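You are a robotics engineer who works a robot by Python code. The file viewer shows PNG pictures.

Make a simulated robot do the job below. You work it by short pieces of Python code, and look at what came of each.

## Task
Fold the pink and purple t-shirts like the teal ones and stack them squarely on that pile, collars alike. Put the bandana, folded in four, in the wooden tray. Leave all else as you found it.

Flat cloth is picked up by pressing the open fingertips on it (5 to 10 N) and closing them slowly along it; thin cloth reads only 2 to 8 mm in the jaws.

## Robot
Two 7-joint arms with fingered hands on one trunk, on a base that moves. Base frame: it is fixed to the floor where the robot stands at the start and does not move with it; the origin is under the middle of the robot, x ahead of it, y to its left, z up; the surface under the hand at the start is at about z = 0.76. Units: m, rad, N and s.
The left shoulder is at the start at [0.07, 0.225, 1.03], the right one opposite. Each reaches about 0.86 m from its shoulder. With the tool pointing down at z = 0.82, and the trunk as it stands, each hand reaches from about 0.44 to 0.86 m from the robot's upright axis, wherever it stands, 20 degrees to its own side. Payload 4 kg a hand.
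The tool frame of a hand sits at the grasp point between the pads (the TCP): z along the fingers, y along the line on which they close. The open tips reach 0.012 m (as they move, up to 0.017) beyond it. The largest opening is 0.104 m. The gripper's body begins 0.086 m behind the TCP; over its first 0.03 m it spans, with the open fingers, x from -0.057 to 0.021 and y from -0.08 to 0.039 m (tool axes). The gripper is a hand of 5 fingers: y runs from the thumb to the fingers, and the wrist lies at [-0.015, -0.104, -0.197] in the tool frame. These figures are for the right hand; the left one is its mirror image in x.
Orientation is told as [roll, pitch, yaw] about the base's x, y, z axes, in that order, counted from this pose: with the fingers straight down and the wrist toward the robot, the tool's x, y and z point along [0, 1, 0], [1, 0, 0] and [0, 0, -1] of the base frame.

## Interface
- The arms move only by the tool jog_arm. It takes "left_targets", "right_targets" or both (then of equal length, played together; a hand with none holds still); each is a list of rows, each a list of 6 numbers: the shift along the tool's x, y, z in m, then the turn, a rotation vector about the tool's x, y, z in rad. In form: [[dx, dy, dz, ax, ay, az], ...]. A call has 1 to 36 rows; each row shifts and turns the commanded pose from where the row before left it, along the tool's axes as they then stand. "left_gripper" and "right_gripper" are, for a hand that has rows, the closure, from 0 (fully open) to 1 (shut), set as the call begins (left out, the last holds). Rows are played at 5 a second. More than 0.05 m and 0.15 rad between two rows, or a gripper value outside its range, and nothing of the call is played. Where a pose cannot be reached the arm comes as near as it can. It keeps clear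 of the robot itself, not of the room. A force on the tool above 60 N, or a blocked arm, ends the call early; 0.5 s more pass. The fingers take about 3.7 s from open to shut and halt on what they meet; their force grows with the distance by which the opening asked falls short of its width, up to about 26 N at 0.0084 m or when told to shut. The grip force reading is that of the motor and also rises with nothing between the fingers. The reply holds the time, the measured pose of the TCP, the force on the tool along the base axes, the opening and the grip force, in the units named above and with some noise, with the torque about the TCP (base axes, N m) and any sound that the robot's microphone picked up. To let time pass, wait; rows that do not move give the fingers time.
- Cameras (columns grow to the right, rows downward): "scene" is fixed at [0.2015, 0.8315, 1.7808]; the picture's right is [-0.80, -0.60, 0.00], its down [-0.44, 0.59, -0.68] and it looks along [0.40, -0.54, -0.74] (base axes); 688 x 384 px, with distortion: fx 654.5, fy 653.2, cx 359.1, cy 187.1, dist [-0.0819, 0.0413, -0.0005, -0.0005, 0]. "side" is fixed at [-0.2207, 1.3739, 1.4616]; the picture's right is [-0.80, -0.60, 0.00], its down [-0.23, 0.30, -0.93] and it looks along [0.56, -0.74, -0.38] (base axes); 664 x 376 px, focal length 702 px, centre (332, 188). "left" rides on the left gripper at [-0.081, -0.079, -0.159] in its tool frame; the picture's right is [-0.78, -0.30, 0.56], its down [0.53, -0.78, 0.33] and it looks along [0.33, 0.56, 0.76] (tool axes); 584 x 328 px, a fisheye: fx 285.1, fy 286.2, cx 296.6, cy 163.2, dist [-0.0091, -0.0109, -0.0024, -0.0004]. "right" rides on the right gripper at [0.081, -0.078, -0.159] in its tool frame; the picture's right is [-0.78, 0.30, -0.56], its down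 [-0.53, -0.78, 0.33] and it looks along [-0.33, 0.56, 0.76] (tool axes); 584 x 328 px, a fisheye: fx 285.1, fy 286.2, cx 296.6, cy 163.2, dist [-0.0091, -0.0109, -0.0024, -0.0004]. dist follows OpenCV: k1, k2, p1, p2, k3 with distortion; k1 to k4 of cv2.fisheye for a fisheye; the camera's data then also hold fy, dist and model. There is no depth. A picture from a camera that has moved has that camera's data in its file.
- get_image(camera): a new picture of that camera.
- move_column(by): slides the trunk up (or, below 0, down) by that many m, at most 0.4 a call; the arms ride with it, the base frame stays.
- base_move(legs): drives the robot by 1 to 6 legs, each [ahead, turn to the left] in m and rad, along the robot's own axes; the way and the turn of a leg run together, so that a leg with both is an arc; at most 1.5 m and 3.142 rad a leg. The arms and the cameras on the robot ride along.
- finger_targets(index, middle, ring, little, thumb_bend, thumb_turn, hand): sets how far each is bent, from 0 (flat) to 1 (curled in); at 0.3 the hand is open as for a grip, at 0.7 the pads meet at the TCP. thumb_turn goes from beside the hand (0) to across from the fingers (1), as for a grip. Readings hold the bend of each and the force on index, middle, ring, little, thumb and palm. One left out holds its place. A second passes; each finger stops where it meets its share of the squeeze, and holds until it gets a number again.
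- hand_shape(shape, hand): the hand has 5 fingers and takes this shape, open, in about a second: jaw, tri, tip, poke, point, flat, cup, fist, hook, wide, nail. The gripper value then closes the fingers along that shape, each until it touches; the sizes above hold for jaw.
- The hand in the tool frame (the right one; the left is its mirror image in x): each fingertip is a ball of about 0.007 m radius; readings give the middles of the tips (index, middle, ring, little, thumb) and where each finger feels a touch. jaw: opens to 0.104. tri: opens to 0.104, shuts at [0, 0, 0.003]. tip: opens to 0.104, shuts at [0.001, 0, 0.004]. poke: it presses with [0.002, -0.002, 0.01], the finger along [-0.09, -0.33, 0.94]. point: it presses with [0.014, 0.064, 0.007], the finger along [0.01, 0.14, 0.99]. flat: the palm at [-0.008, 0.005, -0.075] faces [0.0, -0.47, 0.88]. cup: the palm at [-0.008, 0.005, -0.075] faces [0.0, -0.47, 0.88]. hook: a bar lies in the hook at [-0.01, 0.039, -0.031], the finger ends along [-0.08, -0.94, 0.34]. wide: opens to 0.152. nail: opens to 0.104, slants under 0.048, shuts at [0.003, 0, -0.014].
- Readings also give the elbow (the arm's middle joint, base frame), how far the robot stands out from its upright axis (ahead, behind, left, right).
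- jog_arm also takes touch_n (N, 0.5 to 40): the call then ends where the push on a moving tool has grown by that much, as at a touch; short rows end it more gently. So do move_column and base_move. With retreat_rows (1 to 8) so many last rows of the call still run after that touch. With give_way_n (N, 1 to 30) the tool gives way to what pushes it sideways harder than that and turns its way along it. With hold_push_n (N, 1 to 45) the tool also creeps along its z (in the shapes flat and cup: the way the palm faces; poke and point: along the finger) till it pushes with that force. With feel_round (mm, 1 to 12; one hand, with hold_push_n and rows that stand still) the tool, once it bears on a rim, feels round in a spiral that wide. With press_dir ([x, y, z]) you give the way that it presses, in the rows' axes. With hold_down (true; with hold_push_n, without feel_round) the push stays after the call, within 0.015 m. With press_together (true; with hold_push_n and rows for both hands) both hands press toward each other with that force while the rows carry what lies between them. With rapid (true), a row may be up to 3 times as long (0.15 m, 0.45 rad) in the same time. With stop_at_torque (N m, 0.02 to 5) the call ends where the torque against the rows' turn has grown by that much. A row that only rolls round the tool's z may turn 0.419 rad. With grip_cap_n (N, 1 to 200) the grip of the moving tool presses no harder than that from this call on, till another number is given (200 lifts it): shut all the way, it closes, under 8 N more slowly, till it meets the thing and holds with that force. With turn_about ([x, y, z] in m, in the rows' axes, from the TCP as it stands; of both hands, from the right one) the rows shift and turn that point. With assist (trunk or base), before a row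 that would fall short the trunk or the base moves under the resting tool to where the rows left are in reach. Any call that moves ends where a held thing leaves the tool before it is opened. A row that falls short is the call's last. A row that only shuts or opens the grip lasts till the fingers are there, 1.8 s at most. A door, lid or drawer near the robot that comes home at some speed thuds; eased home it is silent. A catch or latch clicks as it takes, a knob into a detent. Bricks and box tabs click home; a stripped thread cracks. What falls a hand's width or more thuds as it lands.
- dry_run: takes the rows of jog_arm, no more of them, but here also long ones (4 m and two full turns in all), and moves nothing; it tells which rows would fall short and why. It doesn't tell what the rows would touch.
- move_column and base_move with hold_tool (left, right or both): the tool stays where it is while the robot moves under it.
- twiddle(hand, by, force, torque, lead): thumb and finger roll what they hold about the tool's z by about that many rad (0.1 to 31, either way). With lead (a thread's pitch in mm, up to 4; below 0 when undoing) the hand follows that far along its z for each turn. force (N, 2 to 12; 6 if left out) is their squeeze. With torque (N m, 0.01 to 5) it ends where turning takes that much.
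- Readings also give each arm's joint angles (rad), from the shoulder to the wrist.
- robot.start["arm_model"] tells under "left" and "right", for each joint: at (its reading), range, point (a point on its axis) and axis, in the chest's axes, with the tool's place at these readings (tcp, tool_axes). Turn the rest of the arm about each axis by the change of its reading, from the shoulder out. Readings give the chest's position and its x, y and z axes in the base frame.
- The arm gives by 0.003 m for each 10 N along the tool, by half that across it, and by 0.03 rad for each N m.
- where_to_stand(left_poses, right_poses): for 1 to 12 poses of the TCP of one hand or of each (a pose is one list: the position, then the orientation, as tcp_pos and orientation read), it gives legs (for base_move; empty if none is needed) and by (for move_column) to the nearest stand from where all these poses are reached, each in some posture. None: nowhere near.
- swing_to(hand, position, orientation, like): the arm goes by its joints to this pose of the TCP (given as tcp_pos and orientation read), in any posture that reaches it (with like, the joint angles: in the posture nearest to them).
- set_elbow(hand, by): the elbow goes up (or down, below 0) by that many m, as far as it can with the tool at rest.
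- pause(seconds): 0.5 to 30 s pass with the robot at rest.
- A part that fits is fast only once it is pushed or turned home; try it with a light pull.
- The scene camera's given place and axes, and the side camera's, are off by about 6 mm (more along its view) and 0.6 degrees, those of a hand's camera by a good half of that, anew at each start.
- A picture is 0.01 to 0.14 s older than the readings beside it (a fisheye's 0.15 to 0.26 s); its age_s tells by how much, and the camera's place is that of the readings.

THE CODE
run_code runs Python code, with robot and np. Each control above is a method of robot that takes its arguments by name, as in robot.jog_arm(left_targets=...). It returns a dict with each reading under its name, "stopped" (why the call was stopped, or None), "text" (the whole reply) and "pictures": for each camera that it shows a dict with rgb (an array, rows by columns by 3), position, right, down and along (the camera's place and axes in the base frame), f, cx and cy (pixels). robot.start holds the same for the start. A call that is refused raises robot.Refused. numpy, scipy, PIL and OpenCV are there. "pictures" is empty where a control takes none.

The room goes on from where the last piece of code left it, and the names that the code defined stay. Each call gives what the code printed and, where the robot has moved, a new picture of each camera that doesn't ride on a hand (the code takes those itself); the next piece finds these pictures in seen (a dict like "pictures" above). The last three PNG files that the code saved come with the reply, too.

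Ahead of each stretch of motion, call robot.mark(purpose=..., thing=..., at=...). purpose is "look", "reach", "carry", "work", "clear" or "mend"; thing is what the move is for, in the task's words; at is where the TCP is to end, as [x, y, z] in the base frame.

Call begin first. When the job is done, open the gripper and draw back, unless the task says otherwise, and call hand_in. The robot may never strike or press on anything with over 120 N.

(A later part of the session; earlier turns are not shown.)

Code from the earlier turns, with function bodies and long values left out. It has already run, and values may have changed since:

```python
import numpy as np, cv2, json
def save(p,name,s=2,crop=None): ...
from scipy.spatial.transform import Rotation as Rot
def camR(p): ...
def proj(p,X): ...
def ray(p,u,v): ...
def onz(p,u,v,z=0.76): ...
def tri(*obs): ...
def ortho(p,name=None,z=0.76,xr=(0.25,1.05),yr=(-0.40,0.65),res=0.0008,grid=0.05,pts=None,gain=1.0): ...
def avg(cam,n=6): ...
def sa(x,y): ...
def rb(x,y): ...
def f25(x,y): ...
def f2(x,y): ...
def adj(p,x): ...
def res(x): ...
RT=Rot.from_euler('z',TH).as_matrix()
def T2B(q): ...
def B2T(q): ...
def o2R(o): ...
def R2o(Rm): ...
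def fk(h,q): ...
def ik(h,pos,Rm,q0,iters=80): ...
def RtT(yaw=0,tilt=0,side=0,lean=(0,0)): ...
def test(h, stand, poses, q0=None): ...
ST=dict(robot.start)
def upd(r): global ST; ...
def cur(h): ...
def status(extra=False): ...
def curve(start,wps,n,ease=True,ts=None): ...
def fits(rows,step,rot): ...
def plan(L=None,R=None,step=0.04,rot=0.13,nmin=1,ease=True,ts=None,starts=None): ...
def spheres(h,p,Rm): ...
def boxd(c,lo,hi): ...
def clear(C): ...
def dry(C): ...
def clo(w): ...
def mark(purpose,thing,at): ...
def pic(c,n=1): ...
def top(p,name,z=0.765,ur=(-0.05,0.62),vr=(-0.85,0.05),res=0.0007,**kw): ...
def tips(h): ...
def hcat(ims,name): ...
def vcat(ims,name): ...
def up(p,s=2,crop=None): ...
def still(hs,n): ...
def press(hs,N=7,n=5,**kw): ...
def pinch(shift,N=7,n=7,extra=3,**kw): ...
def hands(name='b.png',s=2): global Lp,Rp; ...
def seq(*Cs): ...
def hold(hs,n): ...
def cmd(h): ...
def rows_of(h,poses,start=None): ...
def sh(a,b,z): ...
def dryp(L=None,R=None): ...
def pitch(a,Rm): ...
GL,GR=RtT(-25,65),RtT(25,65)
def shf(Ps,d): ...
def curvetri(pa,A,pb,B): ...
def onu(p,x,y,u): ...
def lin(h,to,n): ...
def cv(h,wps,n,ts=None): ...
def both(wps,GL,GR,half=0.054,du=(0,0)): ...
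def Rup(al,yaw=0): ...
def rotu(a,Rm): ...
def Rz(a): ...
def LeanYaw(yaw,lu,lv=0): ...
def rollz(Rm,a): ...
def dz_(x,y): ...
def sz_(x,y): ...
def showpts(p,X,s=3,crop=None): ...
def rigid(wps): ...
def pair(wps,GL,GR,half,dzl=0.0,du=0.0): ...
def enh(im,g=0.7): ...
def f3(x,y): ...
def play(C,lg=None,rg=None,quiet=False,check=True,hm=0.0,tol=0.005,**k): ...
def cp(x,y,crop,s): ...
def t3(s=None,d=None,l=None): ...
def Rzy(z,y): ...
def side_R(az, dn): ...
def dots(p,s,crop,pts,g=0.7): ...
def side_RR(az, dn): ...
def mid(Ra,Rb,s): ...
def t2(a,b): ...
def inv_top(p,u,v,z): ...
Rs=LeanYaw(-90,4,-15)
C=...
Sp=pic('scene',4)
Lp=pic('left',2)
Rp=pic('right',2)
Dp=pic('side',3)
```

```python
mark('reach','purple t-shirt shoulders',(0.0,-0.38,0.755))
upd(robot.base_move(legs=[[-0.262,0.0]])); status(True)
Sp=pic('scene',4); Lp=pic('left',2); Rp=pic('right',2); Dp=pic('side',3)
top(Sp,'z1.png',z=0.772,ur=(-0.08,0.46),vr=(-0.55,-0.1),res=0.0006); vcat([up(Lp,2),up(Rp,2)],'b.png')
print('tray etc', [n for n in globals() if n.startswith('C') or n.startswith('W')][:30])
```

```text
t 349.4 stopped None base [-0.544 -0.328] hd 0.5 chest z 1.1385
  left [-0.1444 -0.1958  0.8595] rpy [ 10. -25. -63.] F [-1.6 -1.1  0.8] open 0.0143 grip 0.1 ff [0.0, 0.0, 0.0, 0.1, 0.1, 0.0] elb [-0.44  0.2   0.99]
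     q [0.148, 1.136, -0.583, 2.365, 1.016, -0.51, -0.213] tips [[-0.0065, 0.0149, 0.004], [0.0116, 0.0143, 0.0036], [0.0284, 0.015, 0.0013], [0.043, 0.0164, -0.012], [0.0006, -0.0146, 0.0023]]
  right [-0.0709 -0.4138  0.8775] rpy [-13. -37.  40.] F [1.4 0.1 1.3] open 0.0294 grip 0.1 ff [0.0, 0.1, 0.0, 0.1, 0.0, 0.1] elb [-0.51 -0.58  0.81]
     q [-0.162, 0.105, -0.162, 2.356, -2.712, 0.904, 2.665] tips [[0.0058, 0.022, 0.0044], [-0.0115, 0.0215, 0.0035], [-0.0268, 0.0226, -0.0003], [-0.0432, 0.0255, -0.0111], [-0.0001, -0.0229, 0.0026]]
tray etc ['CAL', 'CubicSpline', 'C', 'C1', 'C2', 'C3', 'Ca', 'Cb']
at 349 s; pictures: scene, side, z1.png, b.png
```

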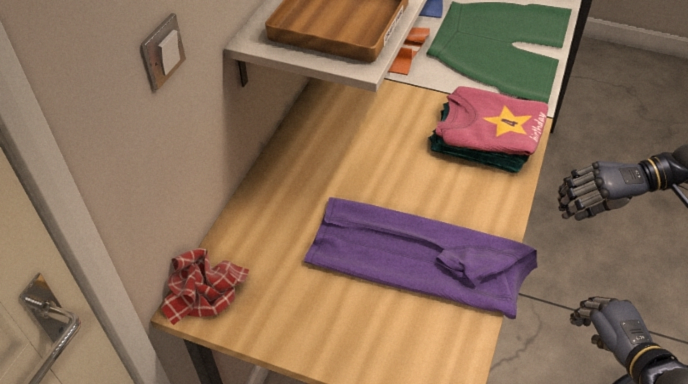

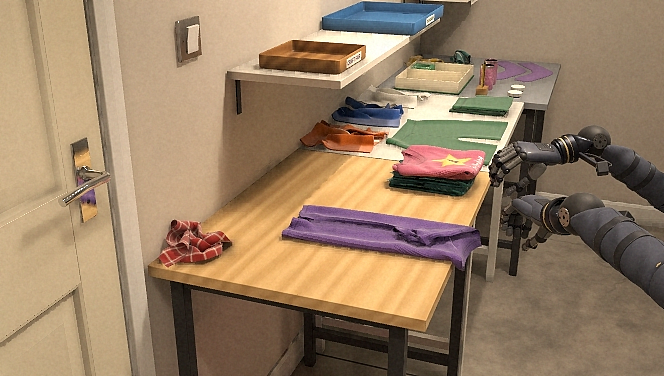

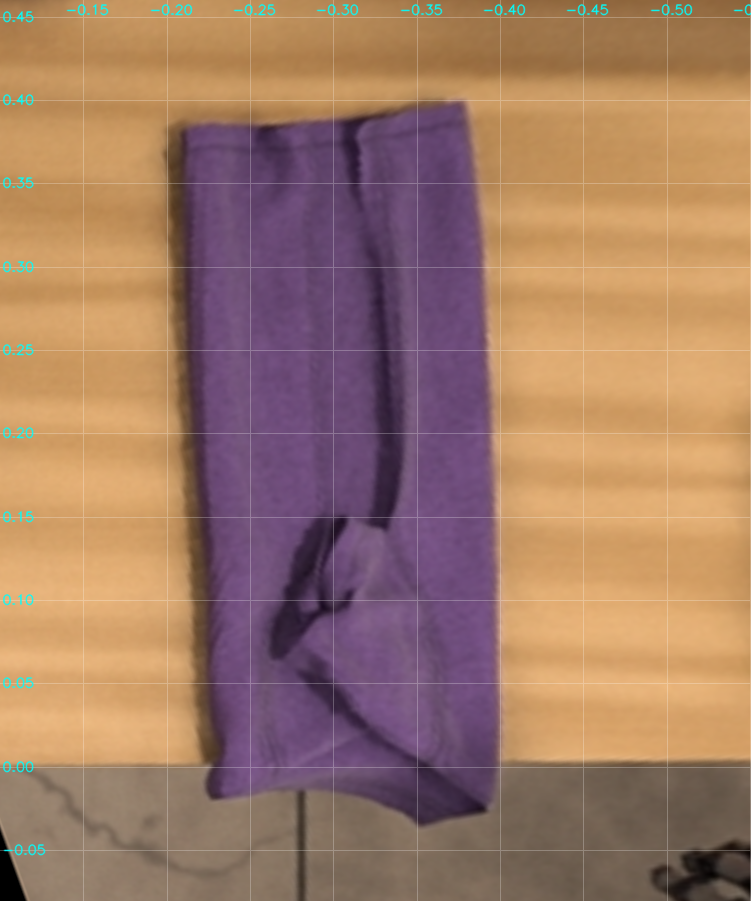

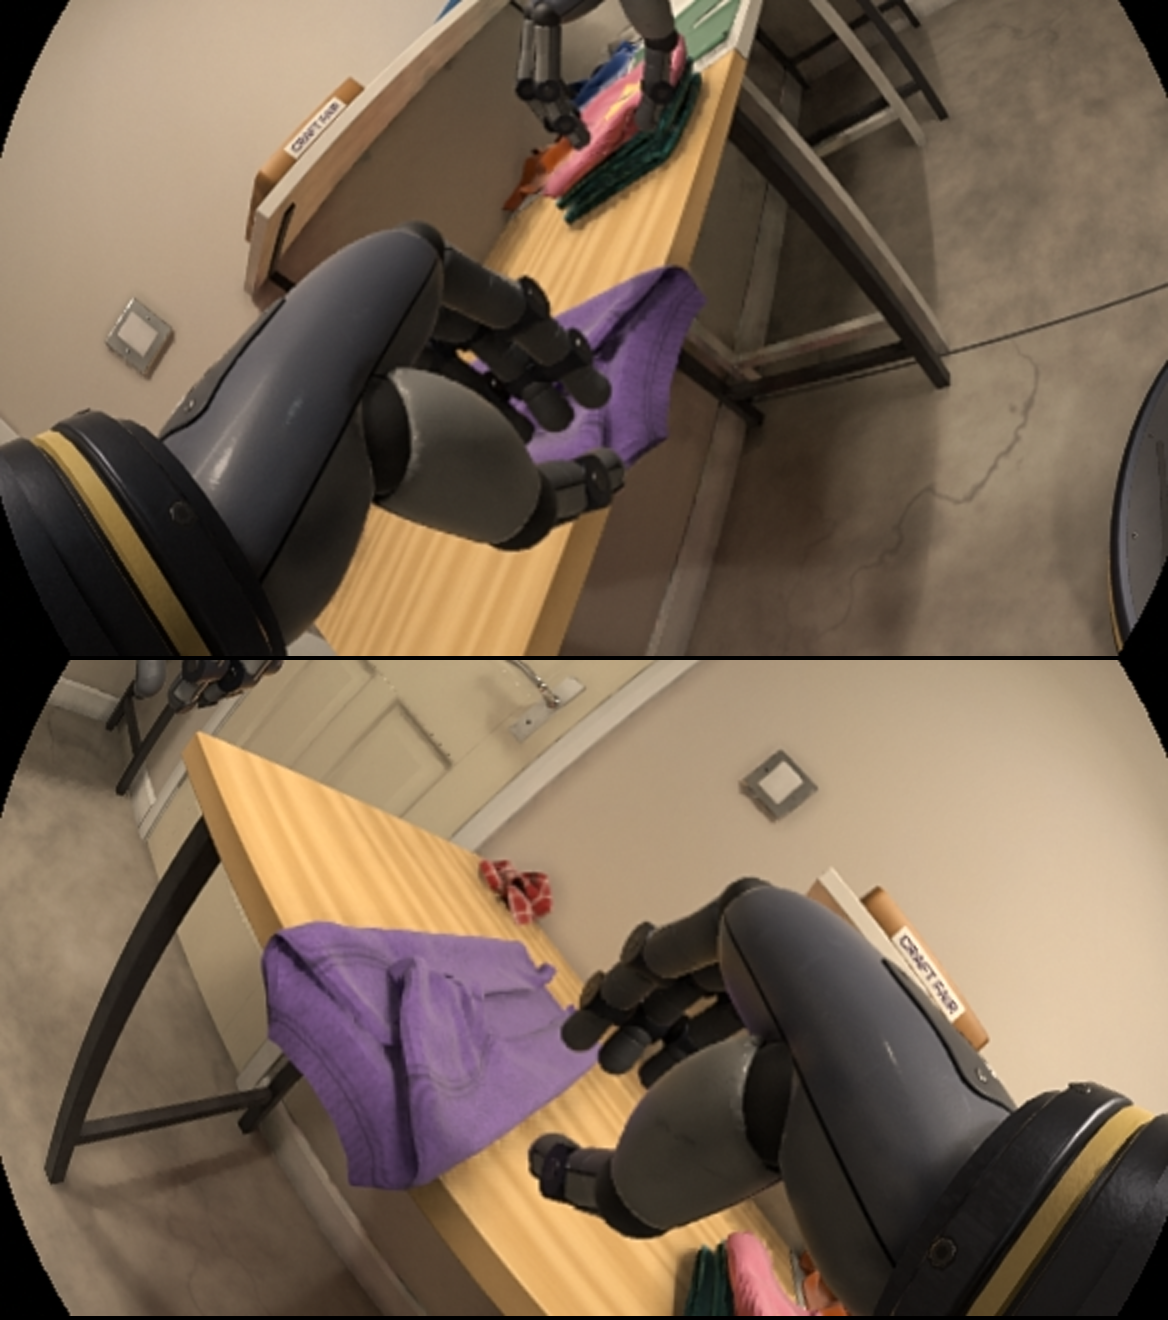

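```python
print('L neck',tri((Rp,135,187.5),(Lp,334,218.5)),'R neck',tri((Rp,175,261.5),(Lp,352,149)),'R sh',tri((Rp,206,264),(Lp,342,134)),'L sh',tri((Rp,133,146),(Sp,516,316)))
vc=-0.314
def seqplan(*wl):
    st={h:cur(h) for h in ('left','right')}; out=[]
    for w in wl:
        C=plan(**w,starts=st); out.append(C); st={h:C[h][-1] for h in C}
    return out
A=both([(-0.075,vc,0.775,0),(-0.04,vc,0.752,0),(0.004,vc,0.752,0)],GL,GR,0.064)
B=both([(-0.016,vc,0.77,0)],GL,GR,0.064)
Cc=both([(-0.06,vc,0.83,15),(-0.125,vc,0.935,40)],GL,GR,0.064)
D=both([(-0.04,vc,0.955,52),(0.06,vc,0.915,66),(0.125,vc,0.85,78),(0.148,vc,0.808,84)],GL,GR,0.064)
Cs=seqplan(A,B,Cc,D); print([len(c['left']) for c in Cs],[clear(c) for c in Cs])
al=seq(*Cs); idx=np.unique(np.r_[np.linspace(0,len(al['left'])-1,33).round().astype(int)])
print(dryp([al['left'][i] for i in idx],[al['right'][i] for i in idx]))
```

```text
L neck (array([-0.016 , -0.2796,  0.7226]), [0.003, 0.003]) R neck (array([-0.0379, -0.3811,  0.7409]), [0.0049, 0.0049]) R sh (array([-0.0258, -0.4008,  0.7604]), [0.0026, 0.0026]) L sh (array([-0.0218, -0.244 ,  0.752 ]), [0.001, 0.001])
[12, 1, 7, 12] [{'left': {'shelf': np.float64(0.403), 'wall': np.float64(0.571), 'table': np.float64(0.014)}, 'right': {'shelf': np.float64(0.361), 'wall': np.float64(0.571), 'table': np.float64(0.014)}, 'hands': np.float64(0.075)}, {'left': {'shelf': np.float64(0.408), 'wall': np.float64(0.591), 'table': np.float64(0.037)}, 'right': {'shelf': np.float64(0.379), 'wall': np.float64(0.591), 'table': np.float64(0.037)}, 'hands': np.float64(0.075)}, {'left': {'shelf': np.float64(0.401), 'wall': np.float64(0.599), 'table': np.float64(0.055)}, 'right': {'shelf': np.float64(0.372), 'wall': np.float64(0.599), 'table': np.float64(0.055)}, 'hands': np.float64(0.075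)}, {'left': {'shelf': np.float64(0.208), 'wall': np.float64(0.359), 'table': np.float64(0.034)}, 'right': {'shelf': np.float64(0.149), 'wall': np.float64(0.359), 'table': np.float64(0.034)}, 'hands': np.float64(0.075)}]
left hand would fall short: row 19, 20 (row 19: joint 4 at its end (1 is at the shoulder); short by 0.011 m and 0.035 rad; another posture of the arm reaches the last pose; with assist the robot looks for a place from which the rows are in reach)
right hand would fall short: row 18, 19, 20, 21, 22, 23, 24, 25, 26, 27, 28, 29, 30, 31, 32 (row 18: the arm would meet the robot's body; short by 0.008 m and 0.035 rad; another posture of the arm reaches the last pose; with assist the robot looks for a place from which the rows are in reach)
at 349 s; pictures: scene, side
```

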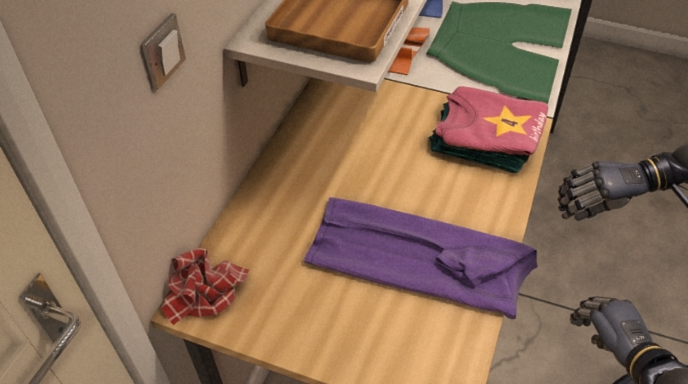

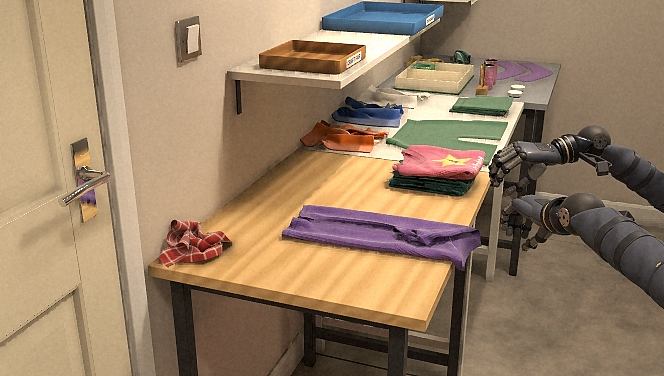

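```python
vc=-0.3165; hf=0.0615
A=both([(-0.075,vc,0.775,0),(-0.04,vc,0.752,0),(0.007,vc,0.755,0)],GL,GR,hf)
B=both([(-0.014,vc,0.773,0)],GL,GR,hf)
Cc=both([(-0.055,vc,0.83,25),(-0.12,vc,0.935,58)],GL,GR,hf)
D=both([(-0.04,vc,0.955,62),(0.06,vc,0.915,70),(0.125,vc,0.85,78),(0.148,vc,0.808,82)],GL,GR,hf)
Cs=seqplan(A,B,Cc,D); print([len(c['left']) for c in Cs])
al=seq(*Cs); idx=np.unique(np.r_[np.linspace(0,len(al['left'])-1,35).round().astype(int)])
print(dryp([al['left'][i] for i in idx],[al['right'][i] for i in idx]))
```

```text
[12, 1, 10, 11]
right hand would fall short: row 20, 21, 22, 23, 24, 25, 26, 27, 28, 29, 30, 31, 32, 33, 34 (row 20: the arm would meet the robot's body; short by 0.026 m and 0.122 rad; another posture of the arm reaches the last pose; with assist the robot looks for a place from which the rows are in reach)
at 349 s; pictures: scene, side
```

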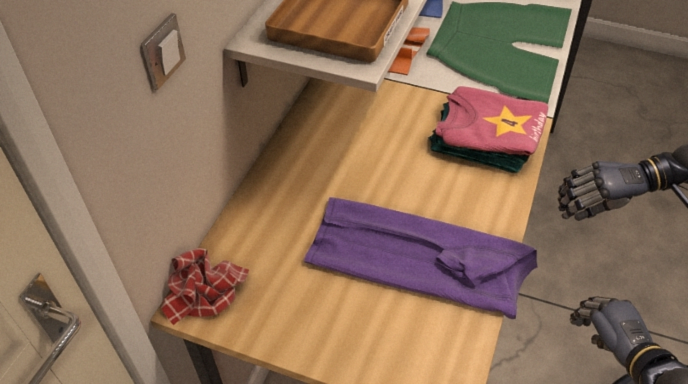

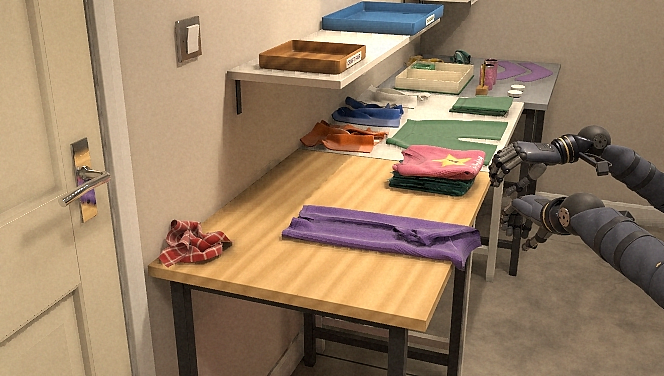

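```python
from scipy.optimize import least_squares
print([k for k in ST if 'chest' in k])
def fk(h,q,allp=False):
    m=robot.start['arm_model'][h]; Rm=np.eye(3); t=np.zeros(3); P=[]
    for qi,a0,pt,ax in zip(q,m['at'],m['point'],m['axis']):
        pt=np.array(pt); P.append(Rm@pt+t); Ri=Rot.from_rotvec(np.array(ax)/np.linalg.norm(ax)*(qi-a0)).as_matrix()
        t=t+Rm@(pt-Ri@pt); Rm=Rm@Ri
    p=Rm@np.array(m['tcp'])+t; A=Rm@np.array(m['tool_axes']).T
    Rc=np.array(ST['chest axes']).T if 'chest axes' in ST else None
    if Rc is None:
        hd=ST['robot x, y, heading'][2]; Rc=Rot.from_euler('z',hd).as_matrix()
    c=np.array(ST['chest position']); f=lambda x:B2T(Rc@x+c)
    return (f(p),RT.T@Rc@A)+(([f(x) for x in P],) if allp else ())
for h in ('left','right'):
    p,A=fk(h,ST[h+'_joint angles']); print(h,p.round(3),cur(h)[0].round(3),np.degrees(Rot.from_matrix(A.T@cur(h)[1]).magnitude()).round(1))
def ik(h,p,Rm,q0,w=0.01):
    rg=np.array(robot.start['arm_model'][h]['range']); q0=np.clip(q0,rg[:,0]+1e-3,rg[:,1]-1e-3)
    def res(q):
        a,b=fk(h,q); return np.r_[a-p,0.3*Rot.from_matrix(b.T@Rm).as_rotvec(),w*(q-q0)]
    return least_squares(res,q0,bounds=(rg[:,0],rg[:,1])).x
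Pt=np.array([-0.13,-0.42,0.83]); Rt_=RtT(30,55)
qt=ik('right',Pt,Rt_,np.array([0.1,0.9,-0.55,2.2,1.0,-0.1,-0.2])); print(qt.round(2))
q0=np.array(ST['right_joint angles'])
for s in np.linspace(0,1,9):
    p,A,P=fk('right',q0+s*(qt-q0),True); print(round(s,2),p.round(3),'elb',P[3].round(2),'cam',(p+A@[0.081,-0.079,-0.159]).round(2))
```

```text
['chest position', 'chest axes']
left [-0.145 -0.196  0.86 ] [-0.144 -0.196  0.86 ] 0.1
right [-0.071 -0.414  0.878] [-0.071 -0.414  0.878] 0.1
[-0.47  0.47 -0.31  2.22  0.72 -0.   -0.47]
0.0 [-0.071 -0.414  0.878] elb [-0.5  -0.58  0.81] cam [-0.26 -0.42  0.94]
0.12 [-0.1   -0.366  0.898] elb [-0.52 -0.6   0.81] cam [-0.28 -0.43  0.93]
0.25 [-0.125 -0.342  0.929] elb [-0.53 -0.61  0.82] cam [-0.3  -0.43  0.91]
0.38 [-0.137 -0.343  0.959] elb [-0.54 -0.63  0.82] cam [-0.3  -0.43  0.91]
0.5 [-0.135 -0.362  0.975] elb [-0.55 -0.64  0.83] cam [-0.31 -0.43  0.91]
0.62 [-0.123 -0.389  0.967] elb [-0.56 -0.65  0.84] cam [-0.3  -0.43  0.9 ]
0.75 [-0.111 -0.412  0.934] elb [-0.57 -0.67  0.85] cam [-0.3  -0.43  0.89]
0.88 [-0.111 -0.423  0.884] elb [-0.58 -0.68  0.86] cam [-0.31 -0.43  0.87]
1.0 [-0.13 -0.42  0.83] elb [-0.59 -0.7   0.86] cam [-0.32 -0.44  0.86]
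at 349 s; pictures: none, as the robot has not moved
```

```python
qt=ik('right',Pt,Rt_,np.array([0.0,1.1,-0.55,2.2,1.2,-0.1,-0.2]),w=0.004); print(qt.round(2))
upd(robot.swing_to(hand='right',position=[float(x) for x in T2B(Pt)],orientation=[float(x) for x in R2o(RT@Rt_)],like=[float(x) for x in qt])); status(True)
Cs=seqplan(A if isinstance(A,dict) else both([(-0.075,vc,0.775,0),(-0.04,vc,0.752,0),(0.007,vc,0.755,0)],GL,GR,hf),B,Cc,D); print([len(c['left']) for c in Cs])
al=seq(*Cs); idx=np.unique(np.r_[np.linspace(0,len(al['left'])-1,35).round().astype(int)])
print(dryp([al['left'][i] for i in idx],[al['right'][i] for i in idx]))
```

```text
[-0.47  0.47 -0.31  2.22  0.82 -0.01 -0.57]
t 354.9 stopped None base [-0.544 -0.328] hd 0.4 chest z 1.1387
  left [-0.146  -0.1962  0.8603] rpy [ 10. -25. -64.] F [-0.2 -1.4  0.5] open 0.0143 grip 0.0 ff [0.1, 0.0, 0.1, 0.0, 0.1, 0.0] elb [-0.44  0.2   0.99]
     q [0.148, 1.136, -0.585, 2.365, 1.016, -0.51, -0.215] tips [[-0.0065, 0.0149, 0.004], [0.0116, 0.0143, 0.0036], [0.0284, 0.015, 0.0013], [0.043, 0.0164, -0.012], [0.0006, -0.0146, 0.0023]]
  right [-0.1298 -0.42    0.8302] rpy [ -0. -55.  30.] F [ 1.5 -1.5  2.8] open 0.0294 grip 0.0 ff [0.0, 0.0, 0.1, 0.1, 0.1, 0.0] elb [-0.59 -0.69  0.86]
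     q [-0.463, 0.464, -0.312, 2.215, 0.461, -0.009, -0.216] tips [[0.0058, 0.022, 0.0044], [-0.0115, 0.0215, 0.0035], [-0.0268, 0.0226, -0.0003], [-0.0432, 0.0255, -0.0111], [-0.0001, -0.0229, 0.0026]]
[12, 1, 10, 11]
every row is in reach
at 355 s; pictures: scene, side
```

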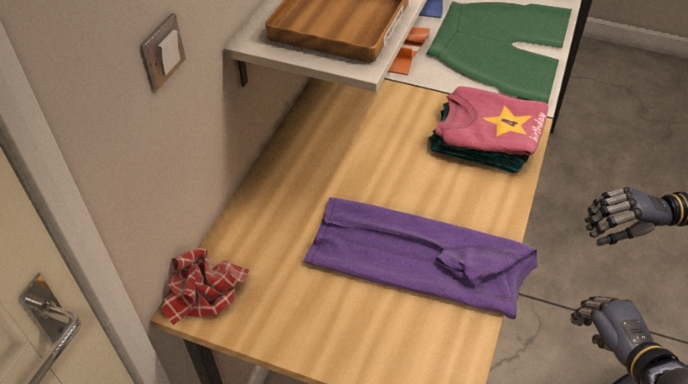

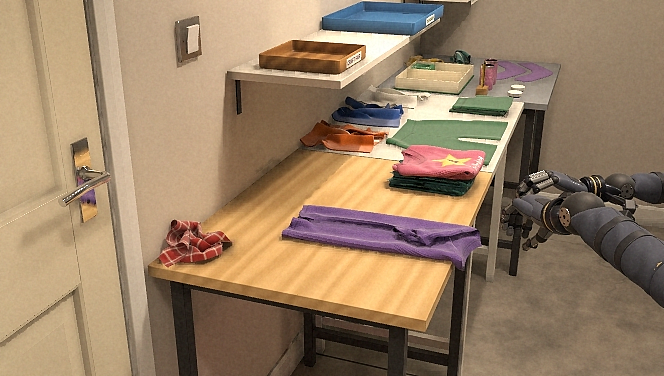

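```python
mark('reach','purple t-shirt shoulders',(0.007,vc-hf,0.755))
C=plan(**both([(-0.085,vc,0.775,0),(-0.045,vc,0.753,0),(0.007,vc,0.755,0)],GL,GR,hf),ts=[10,13,17],nmin=17)
play(C,lg=clo(0.085),rg=clo(0.085)); print(tips('left').round(3),tips('right').round(3))
Lp=pic('left',2); Rp=pic('right',2); Dp=pic('side',2)
vcat([np.hstack([enh(up(Lp,2,(120,30,560,328))),enh(up(Rp,2,(30,30,470,328)))]),enh(up(Dp,5,(400,180,600,320)))],'z2.png')
```

```text
t 358.8 stopped None base [-0.544 -0.328] hd 0.4 chest z 1.1387
  left [ 0.0071 -0.2552  0.7551] rpy [  1. -65. -26.] F [-0.7 -1.8 -1.9] open 0.0856 grip 0.0 ff [0.0, 0.0, 0.0, 0.0, 0.0, 0.1] elb [-0.46 -0.01  0.82]
  right [ 0.0066 -0.3774  0.7547] rpy [  1. -65.  25.] F [1.3 0.1 1.1] open 0.0853 grip 0.2 ff [0.0, 0.0, 0.0, 0.0, 0.0, 0.0] elb [-0.46 -0.63  0.82]
[[ 0.026 -0.271  0.798]
 [ 0.033 -0.256  0.798]
 [ 0.038 -0.239  0.801]
 [ 0.032 -0.22   0.807]
 [-0.01  -0.247  0.708]] [[ 0.026 -0.362  0.798]
 [ 0.034 -0.376  0.799]
 [ 0.037 -0.393  0.8  ]
 [ 0.031 -0.414  0.806]
 [-0.01  -0.385  0.707]]
at 359 s; pictures: scene, side, z2.png
```

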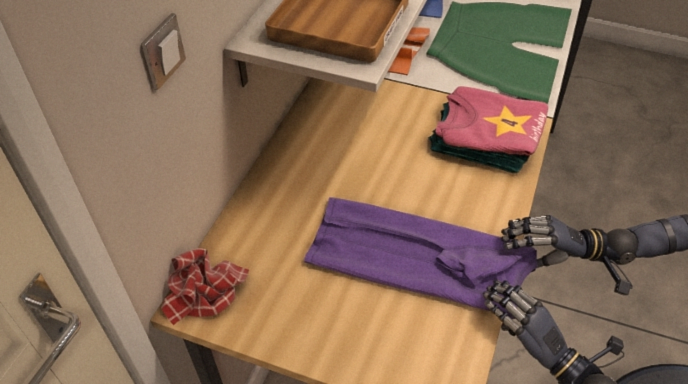

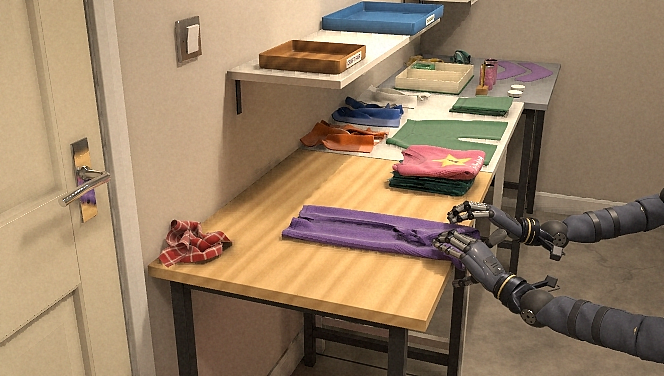

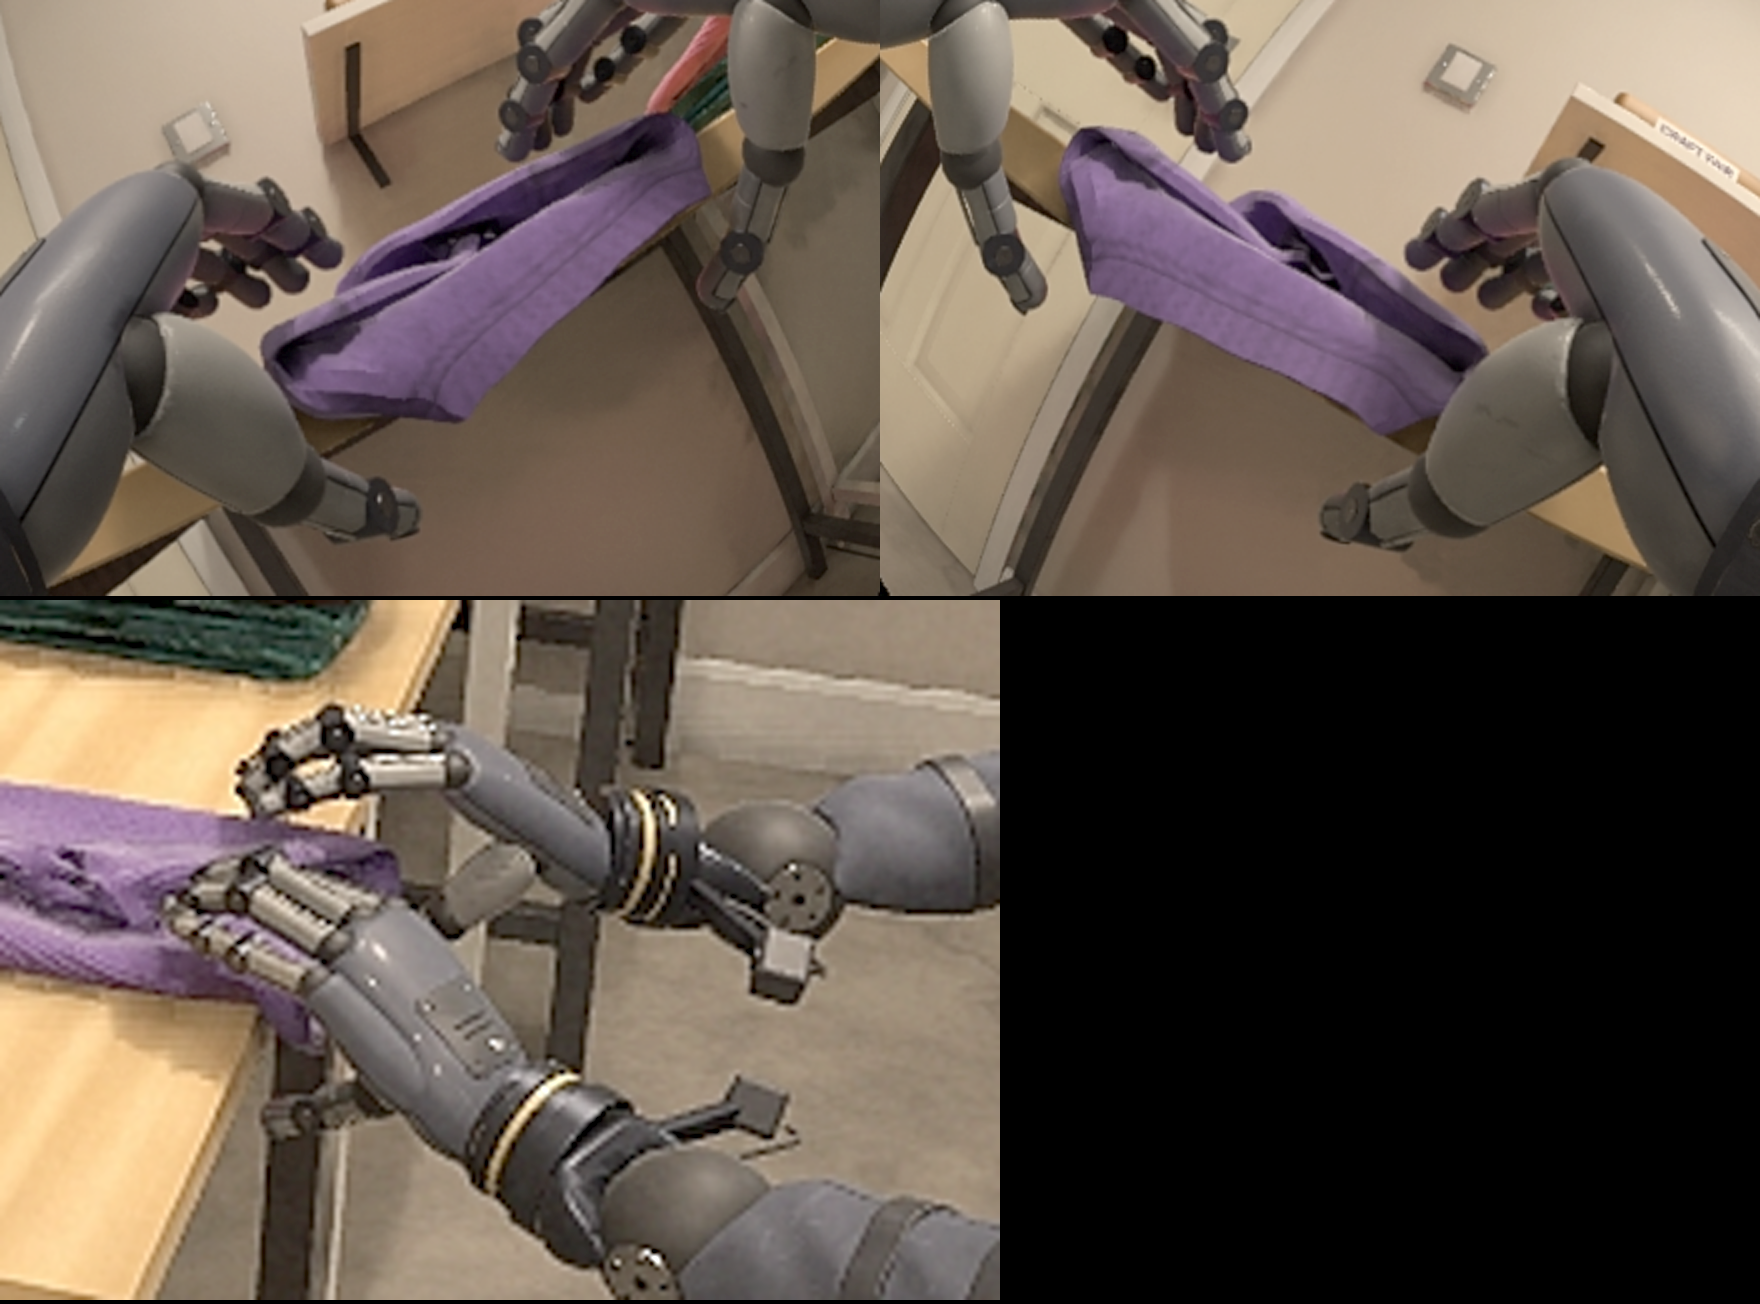

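```python
E=both([(-0.014,vc,0.773,0)],GL,GR,hf)
C={'left':lin('left',E['L'][0],14)+[E['L'][0]]*4,'right':lin('right',E['R'][0],14)+[E['R'][0]]*4}
play(C,lg=1.0,rg=1.0,tol=0.007); print(ST['left_fingertips'],ST['right_fingertips'])
Lp=pic('left',2); Rp=pic('right',2)
vcat([np.hstack([enh(up(Lp,2,(120,30,560,328))),enh(up(Rp,2,(30,30,470,328)))])],'z2.png')
```

```text
t 362.5 stopped None base [-0.544 -0.328] hd 0.4 chest z 1.1387
  left [-0.0139 -0.2547  0.774 ] rpy [  0. -65. -25.] F [ 2.3 -2.9  0.8] open 0.0 grip 25.8 ff [0.1, 0.1, 0.0, 0.0, 0.0, 0.0] elb [-0.48 -0.01  0.82]
  right [-0.0144 -0.3786  0.7739] rpy [  0. -65.  25.] F [ 1.6 -0.9  1.8] open 0.0 grip 26.0 ff [0.1, 0.0, 0.0, 0.1, 0.0, 0.0] elb [-0.48 -0.63  0.82]
[[-0.0072, 0.0039, 0.0038], [0.0141, 0.0043, 0.0064], [0.0283, -0.0006, -0.0002], [0.0432, 0.0019, -0.012], [-0.0002, -0.0107, 0.0037]] [[0.0062, 0.0047, 0.0045], [-0.0129, 0.0055, 0.0053], [-0.0261, -0.0004, -0.0005], [-0.0425, 0.0013, -0.0118], [-0.0001, -0.0096, 0.0042]]
at 363 s; pictures: scene, side, z2.png
```

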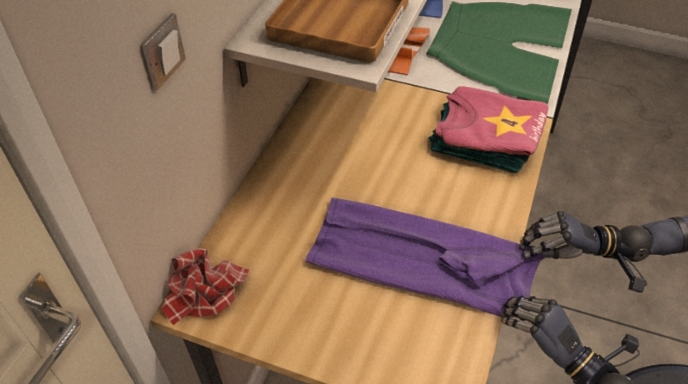

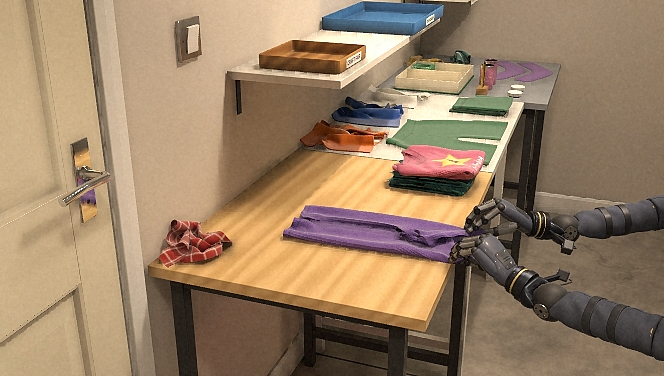

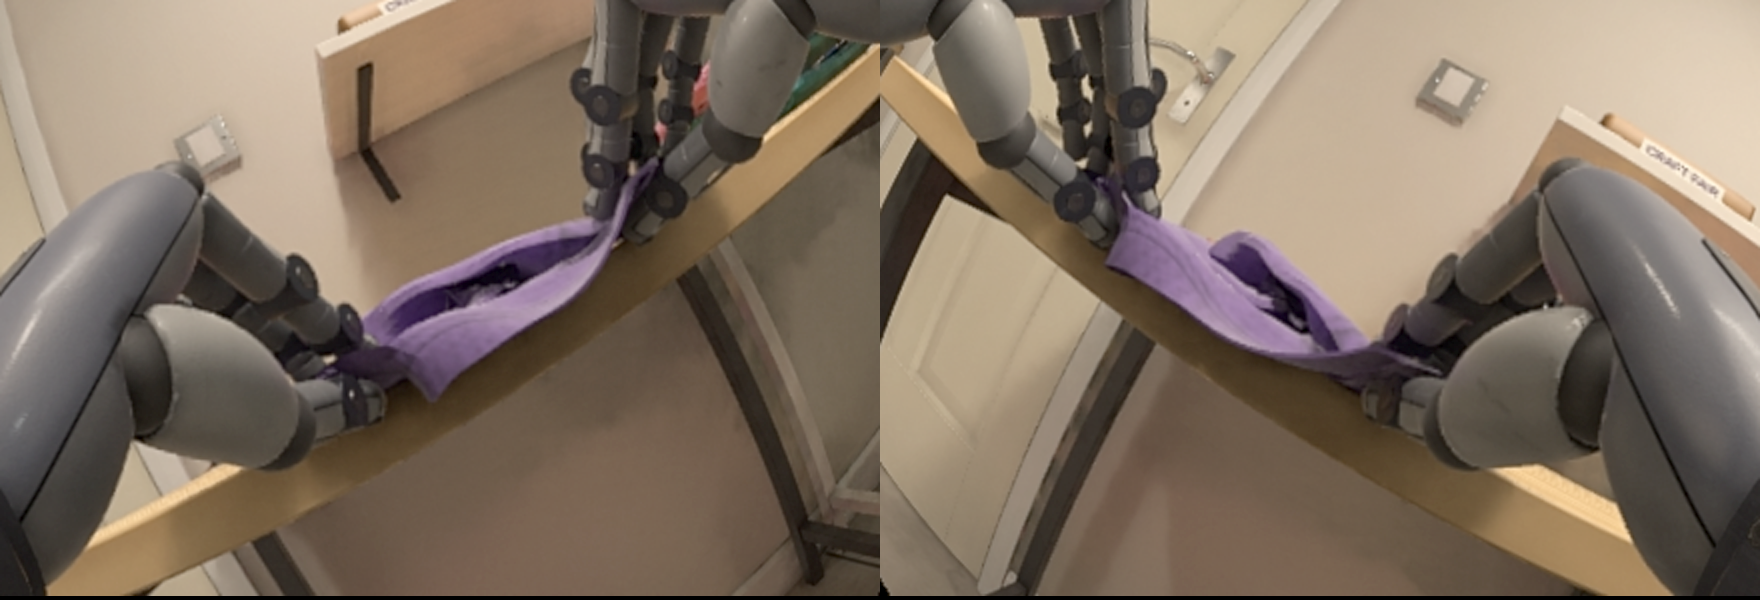

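```python
mark('work','purple t-shirt: fold in half',(0.148,vc-hf,0.808))
C=plan(**both([(-0.058,vc,0.825,24),(-0.118,vc,0.928,56)],GL,GR,hf+0.002),nmin=12)
play(C)
Sp=pic('scene',4); Dp=pic('side',2); top(Sp,'z1.png',z=0.768,ur=(-0.15,0.3),vr=(-0.55,-0.1),res=0.0006); vcat([enh(up(Dp,4,(340,100,600,300)))],'z2.png')
```

```text
t 365.6 stopped None base [-0.544 -0.328] hd 0.4 chest z 1.1388
  left [-0.1168 -0.2523  0.928 ] rpy [-21. -11. -10.] F [ 0.6 -0.5  1.5] open 0.0 grip 25.8 ff [0.1, 0.0, 0.0, 0.0, 0.1, 0.0] elb [-0.38 -0.03  0.83]
  right [-0.1179 -0.379   0.9267] rpy [ 21. -11.  10.] F [1.4 0.9 0.6] open 0.0 grip 26.0 ff [0.1, 0.0, 0.1, 0.0, 0.0, 0.0] elb [-0.38 -0.6   0.83]
at 366 s; pictures: scene, side, z1.png, z2.png
```

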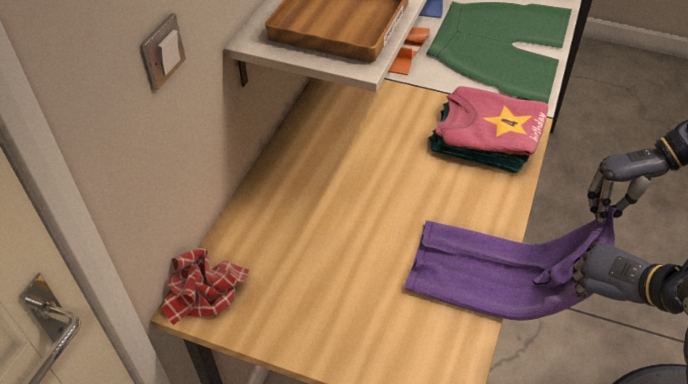

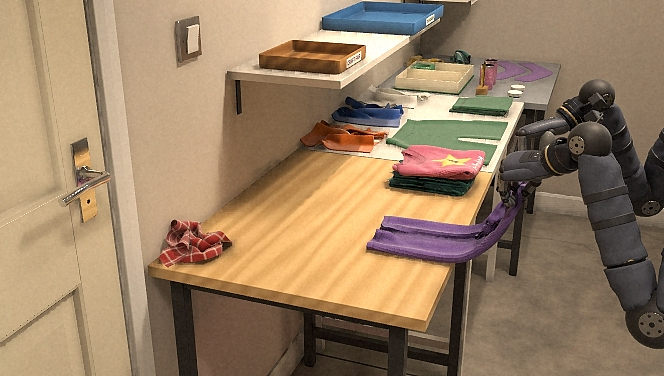

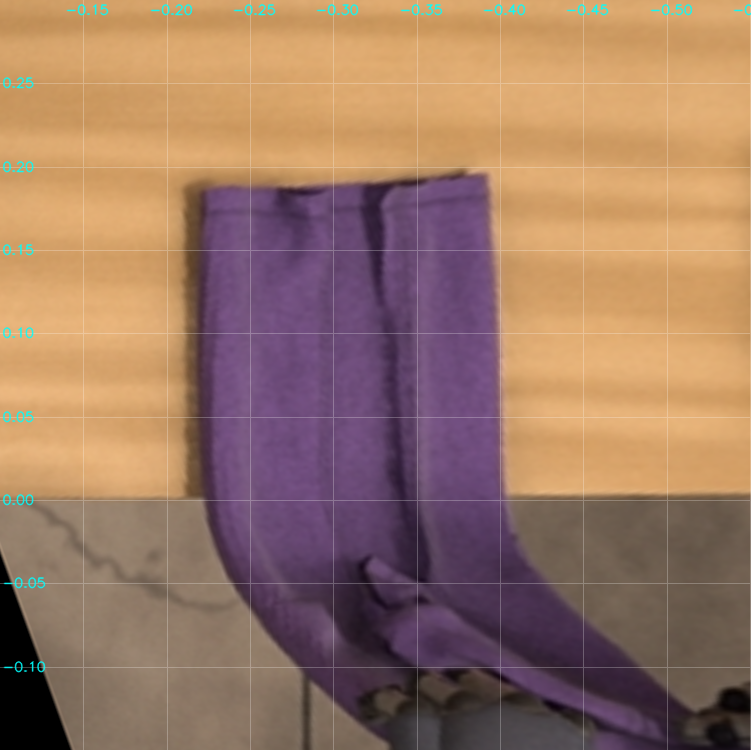

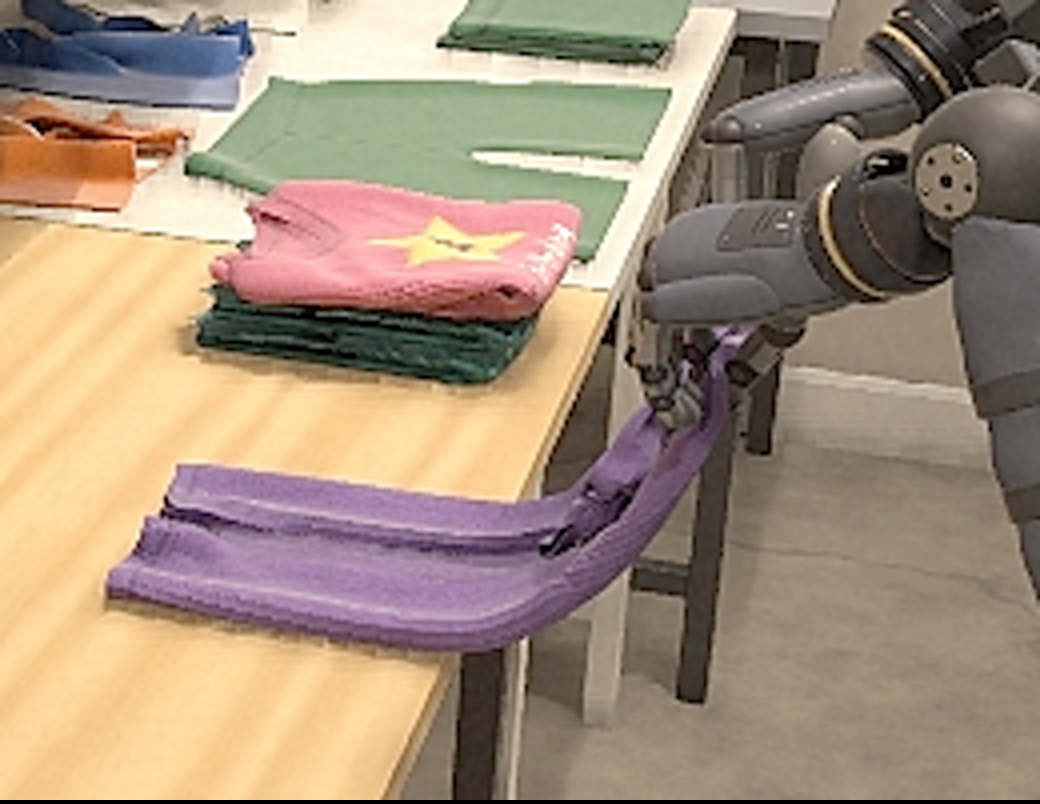

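```python
h2=hf+0.002
C1=plan(**both([(-0.137,vc,0.928,60)],GL,GR,h2),nmin=3)
C2=plan(**both([(-0.055,vc+0.002,0.957,63),(0.055,vc+0.004,0.92,70,1),(0.119,vc+0.006,0.853,78,2),(0.142,vc+0.007,0.808,82,2)],GL,GR,h2),nmin=16,starts={h:C1[h][-1] for h in C1})
play(seq(C1,C2))
Sp=pic('scene',4); Dp=pic('side',2); top(Sp,'z1.png',z=0.78,ur=(-0.15,0.3),vr=(-0.55,-0.1),res=0.0006); hands(); vcat([enh(up(Dp,4,(340,100,600,300)))],'z2.png')
```

```text
t 370.3 stopped None base [-0.544 -0.328] hd 0.4 chest z 1.1395
  left [ 0.1385 -0.2467  0.8061] rpy [-26.  15.  -9.] F [0.5 0.5 2.4] open 0.0 grip 26.0 ff [0.0, 0.0, 0.0, 0.0, 0.1, 0.0] elb [-0.2  -0.06  0.96]
  right [ 0.1435 -0.3723  0.8069] rpy [26. 15. 13.] F [0.3 1.1 1.6] open 0.0 grip 25.9 ff [0.1, 0.0, 0.0, 0.0, 0.0, 0.0] elb [-0.19 -0.57  0.97]
at 371 s; pictures: scene, side, z1.png, b.png, z2.png
```

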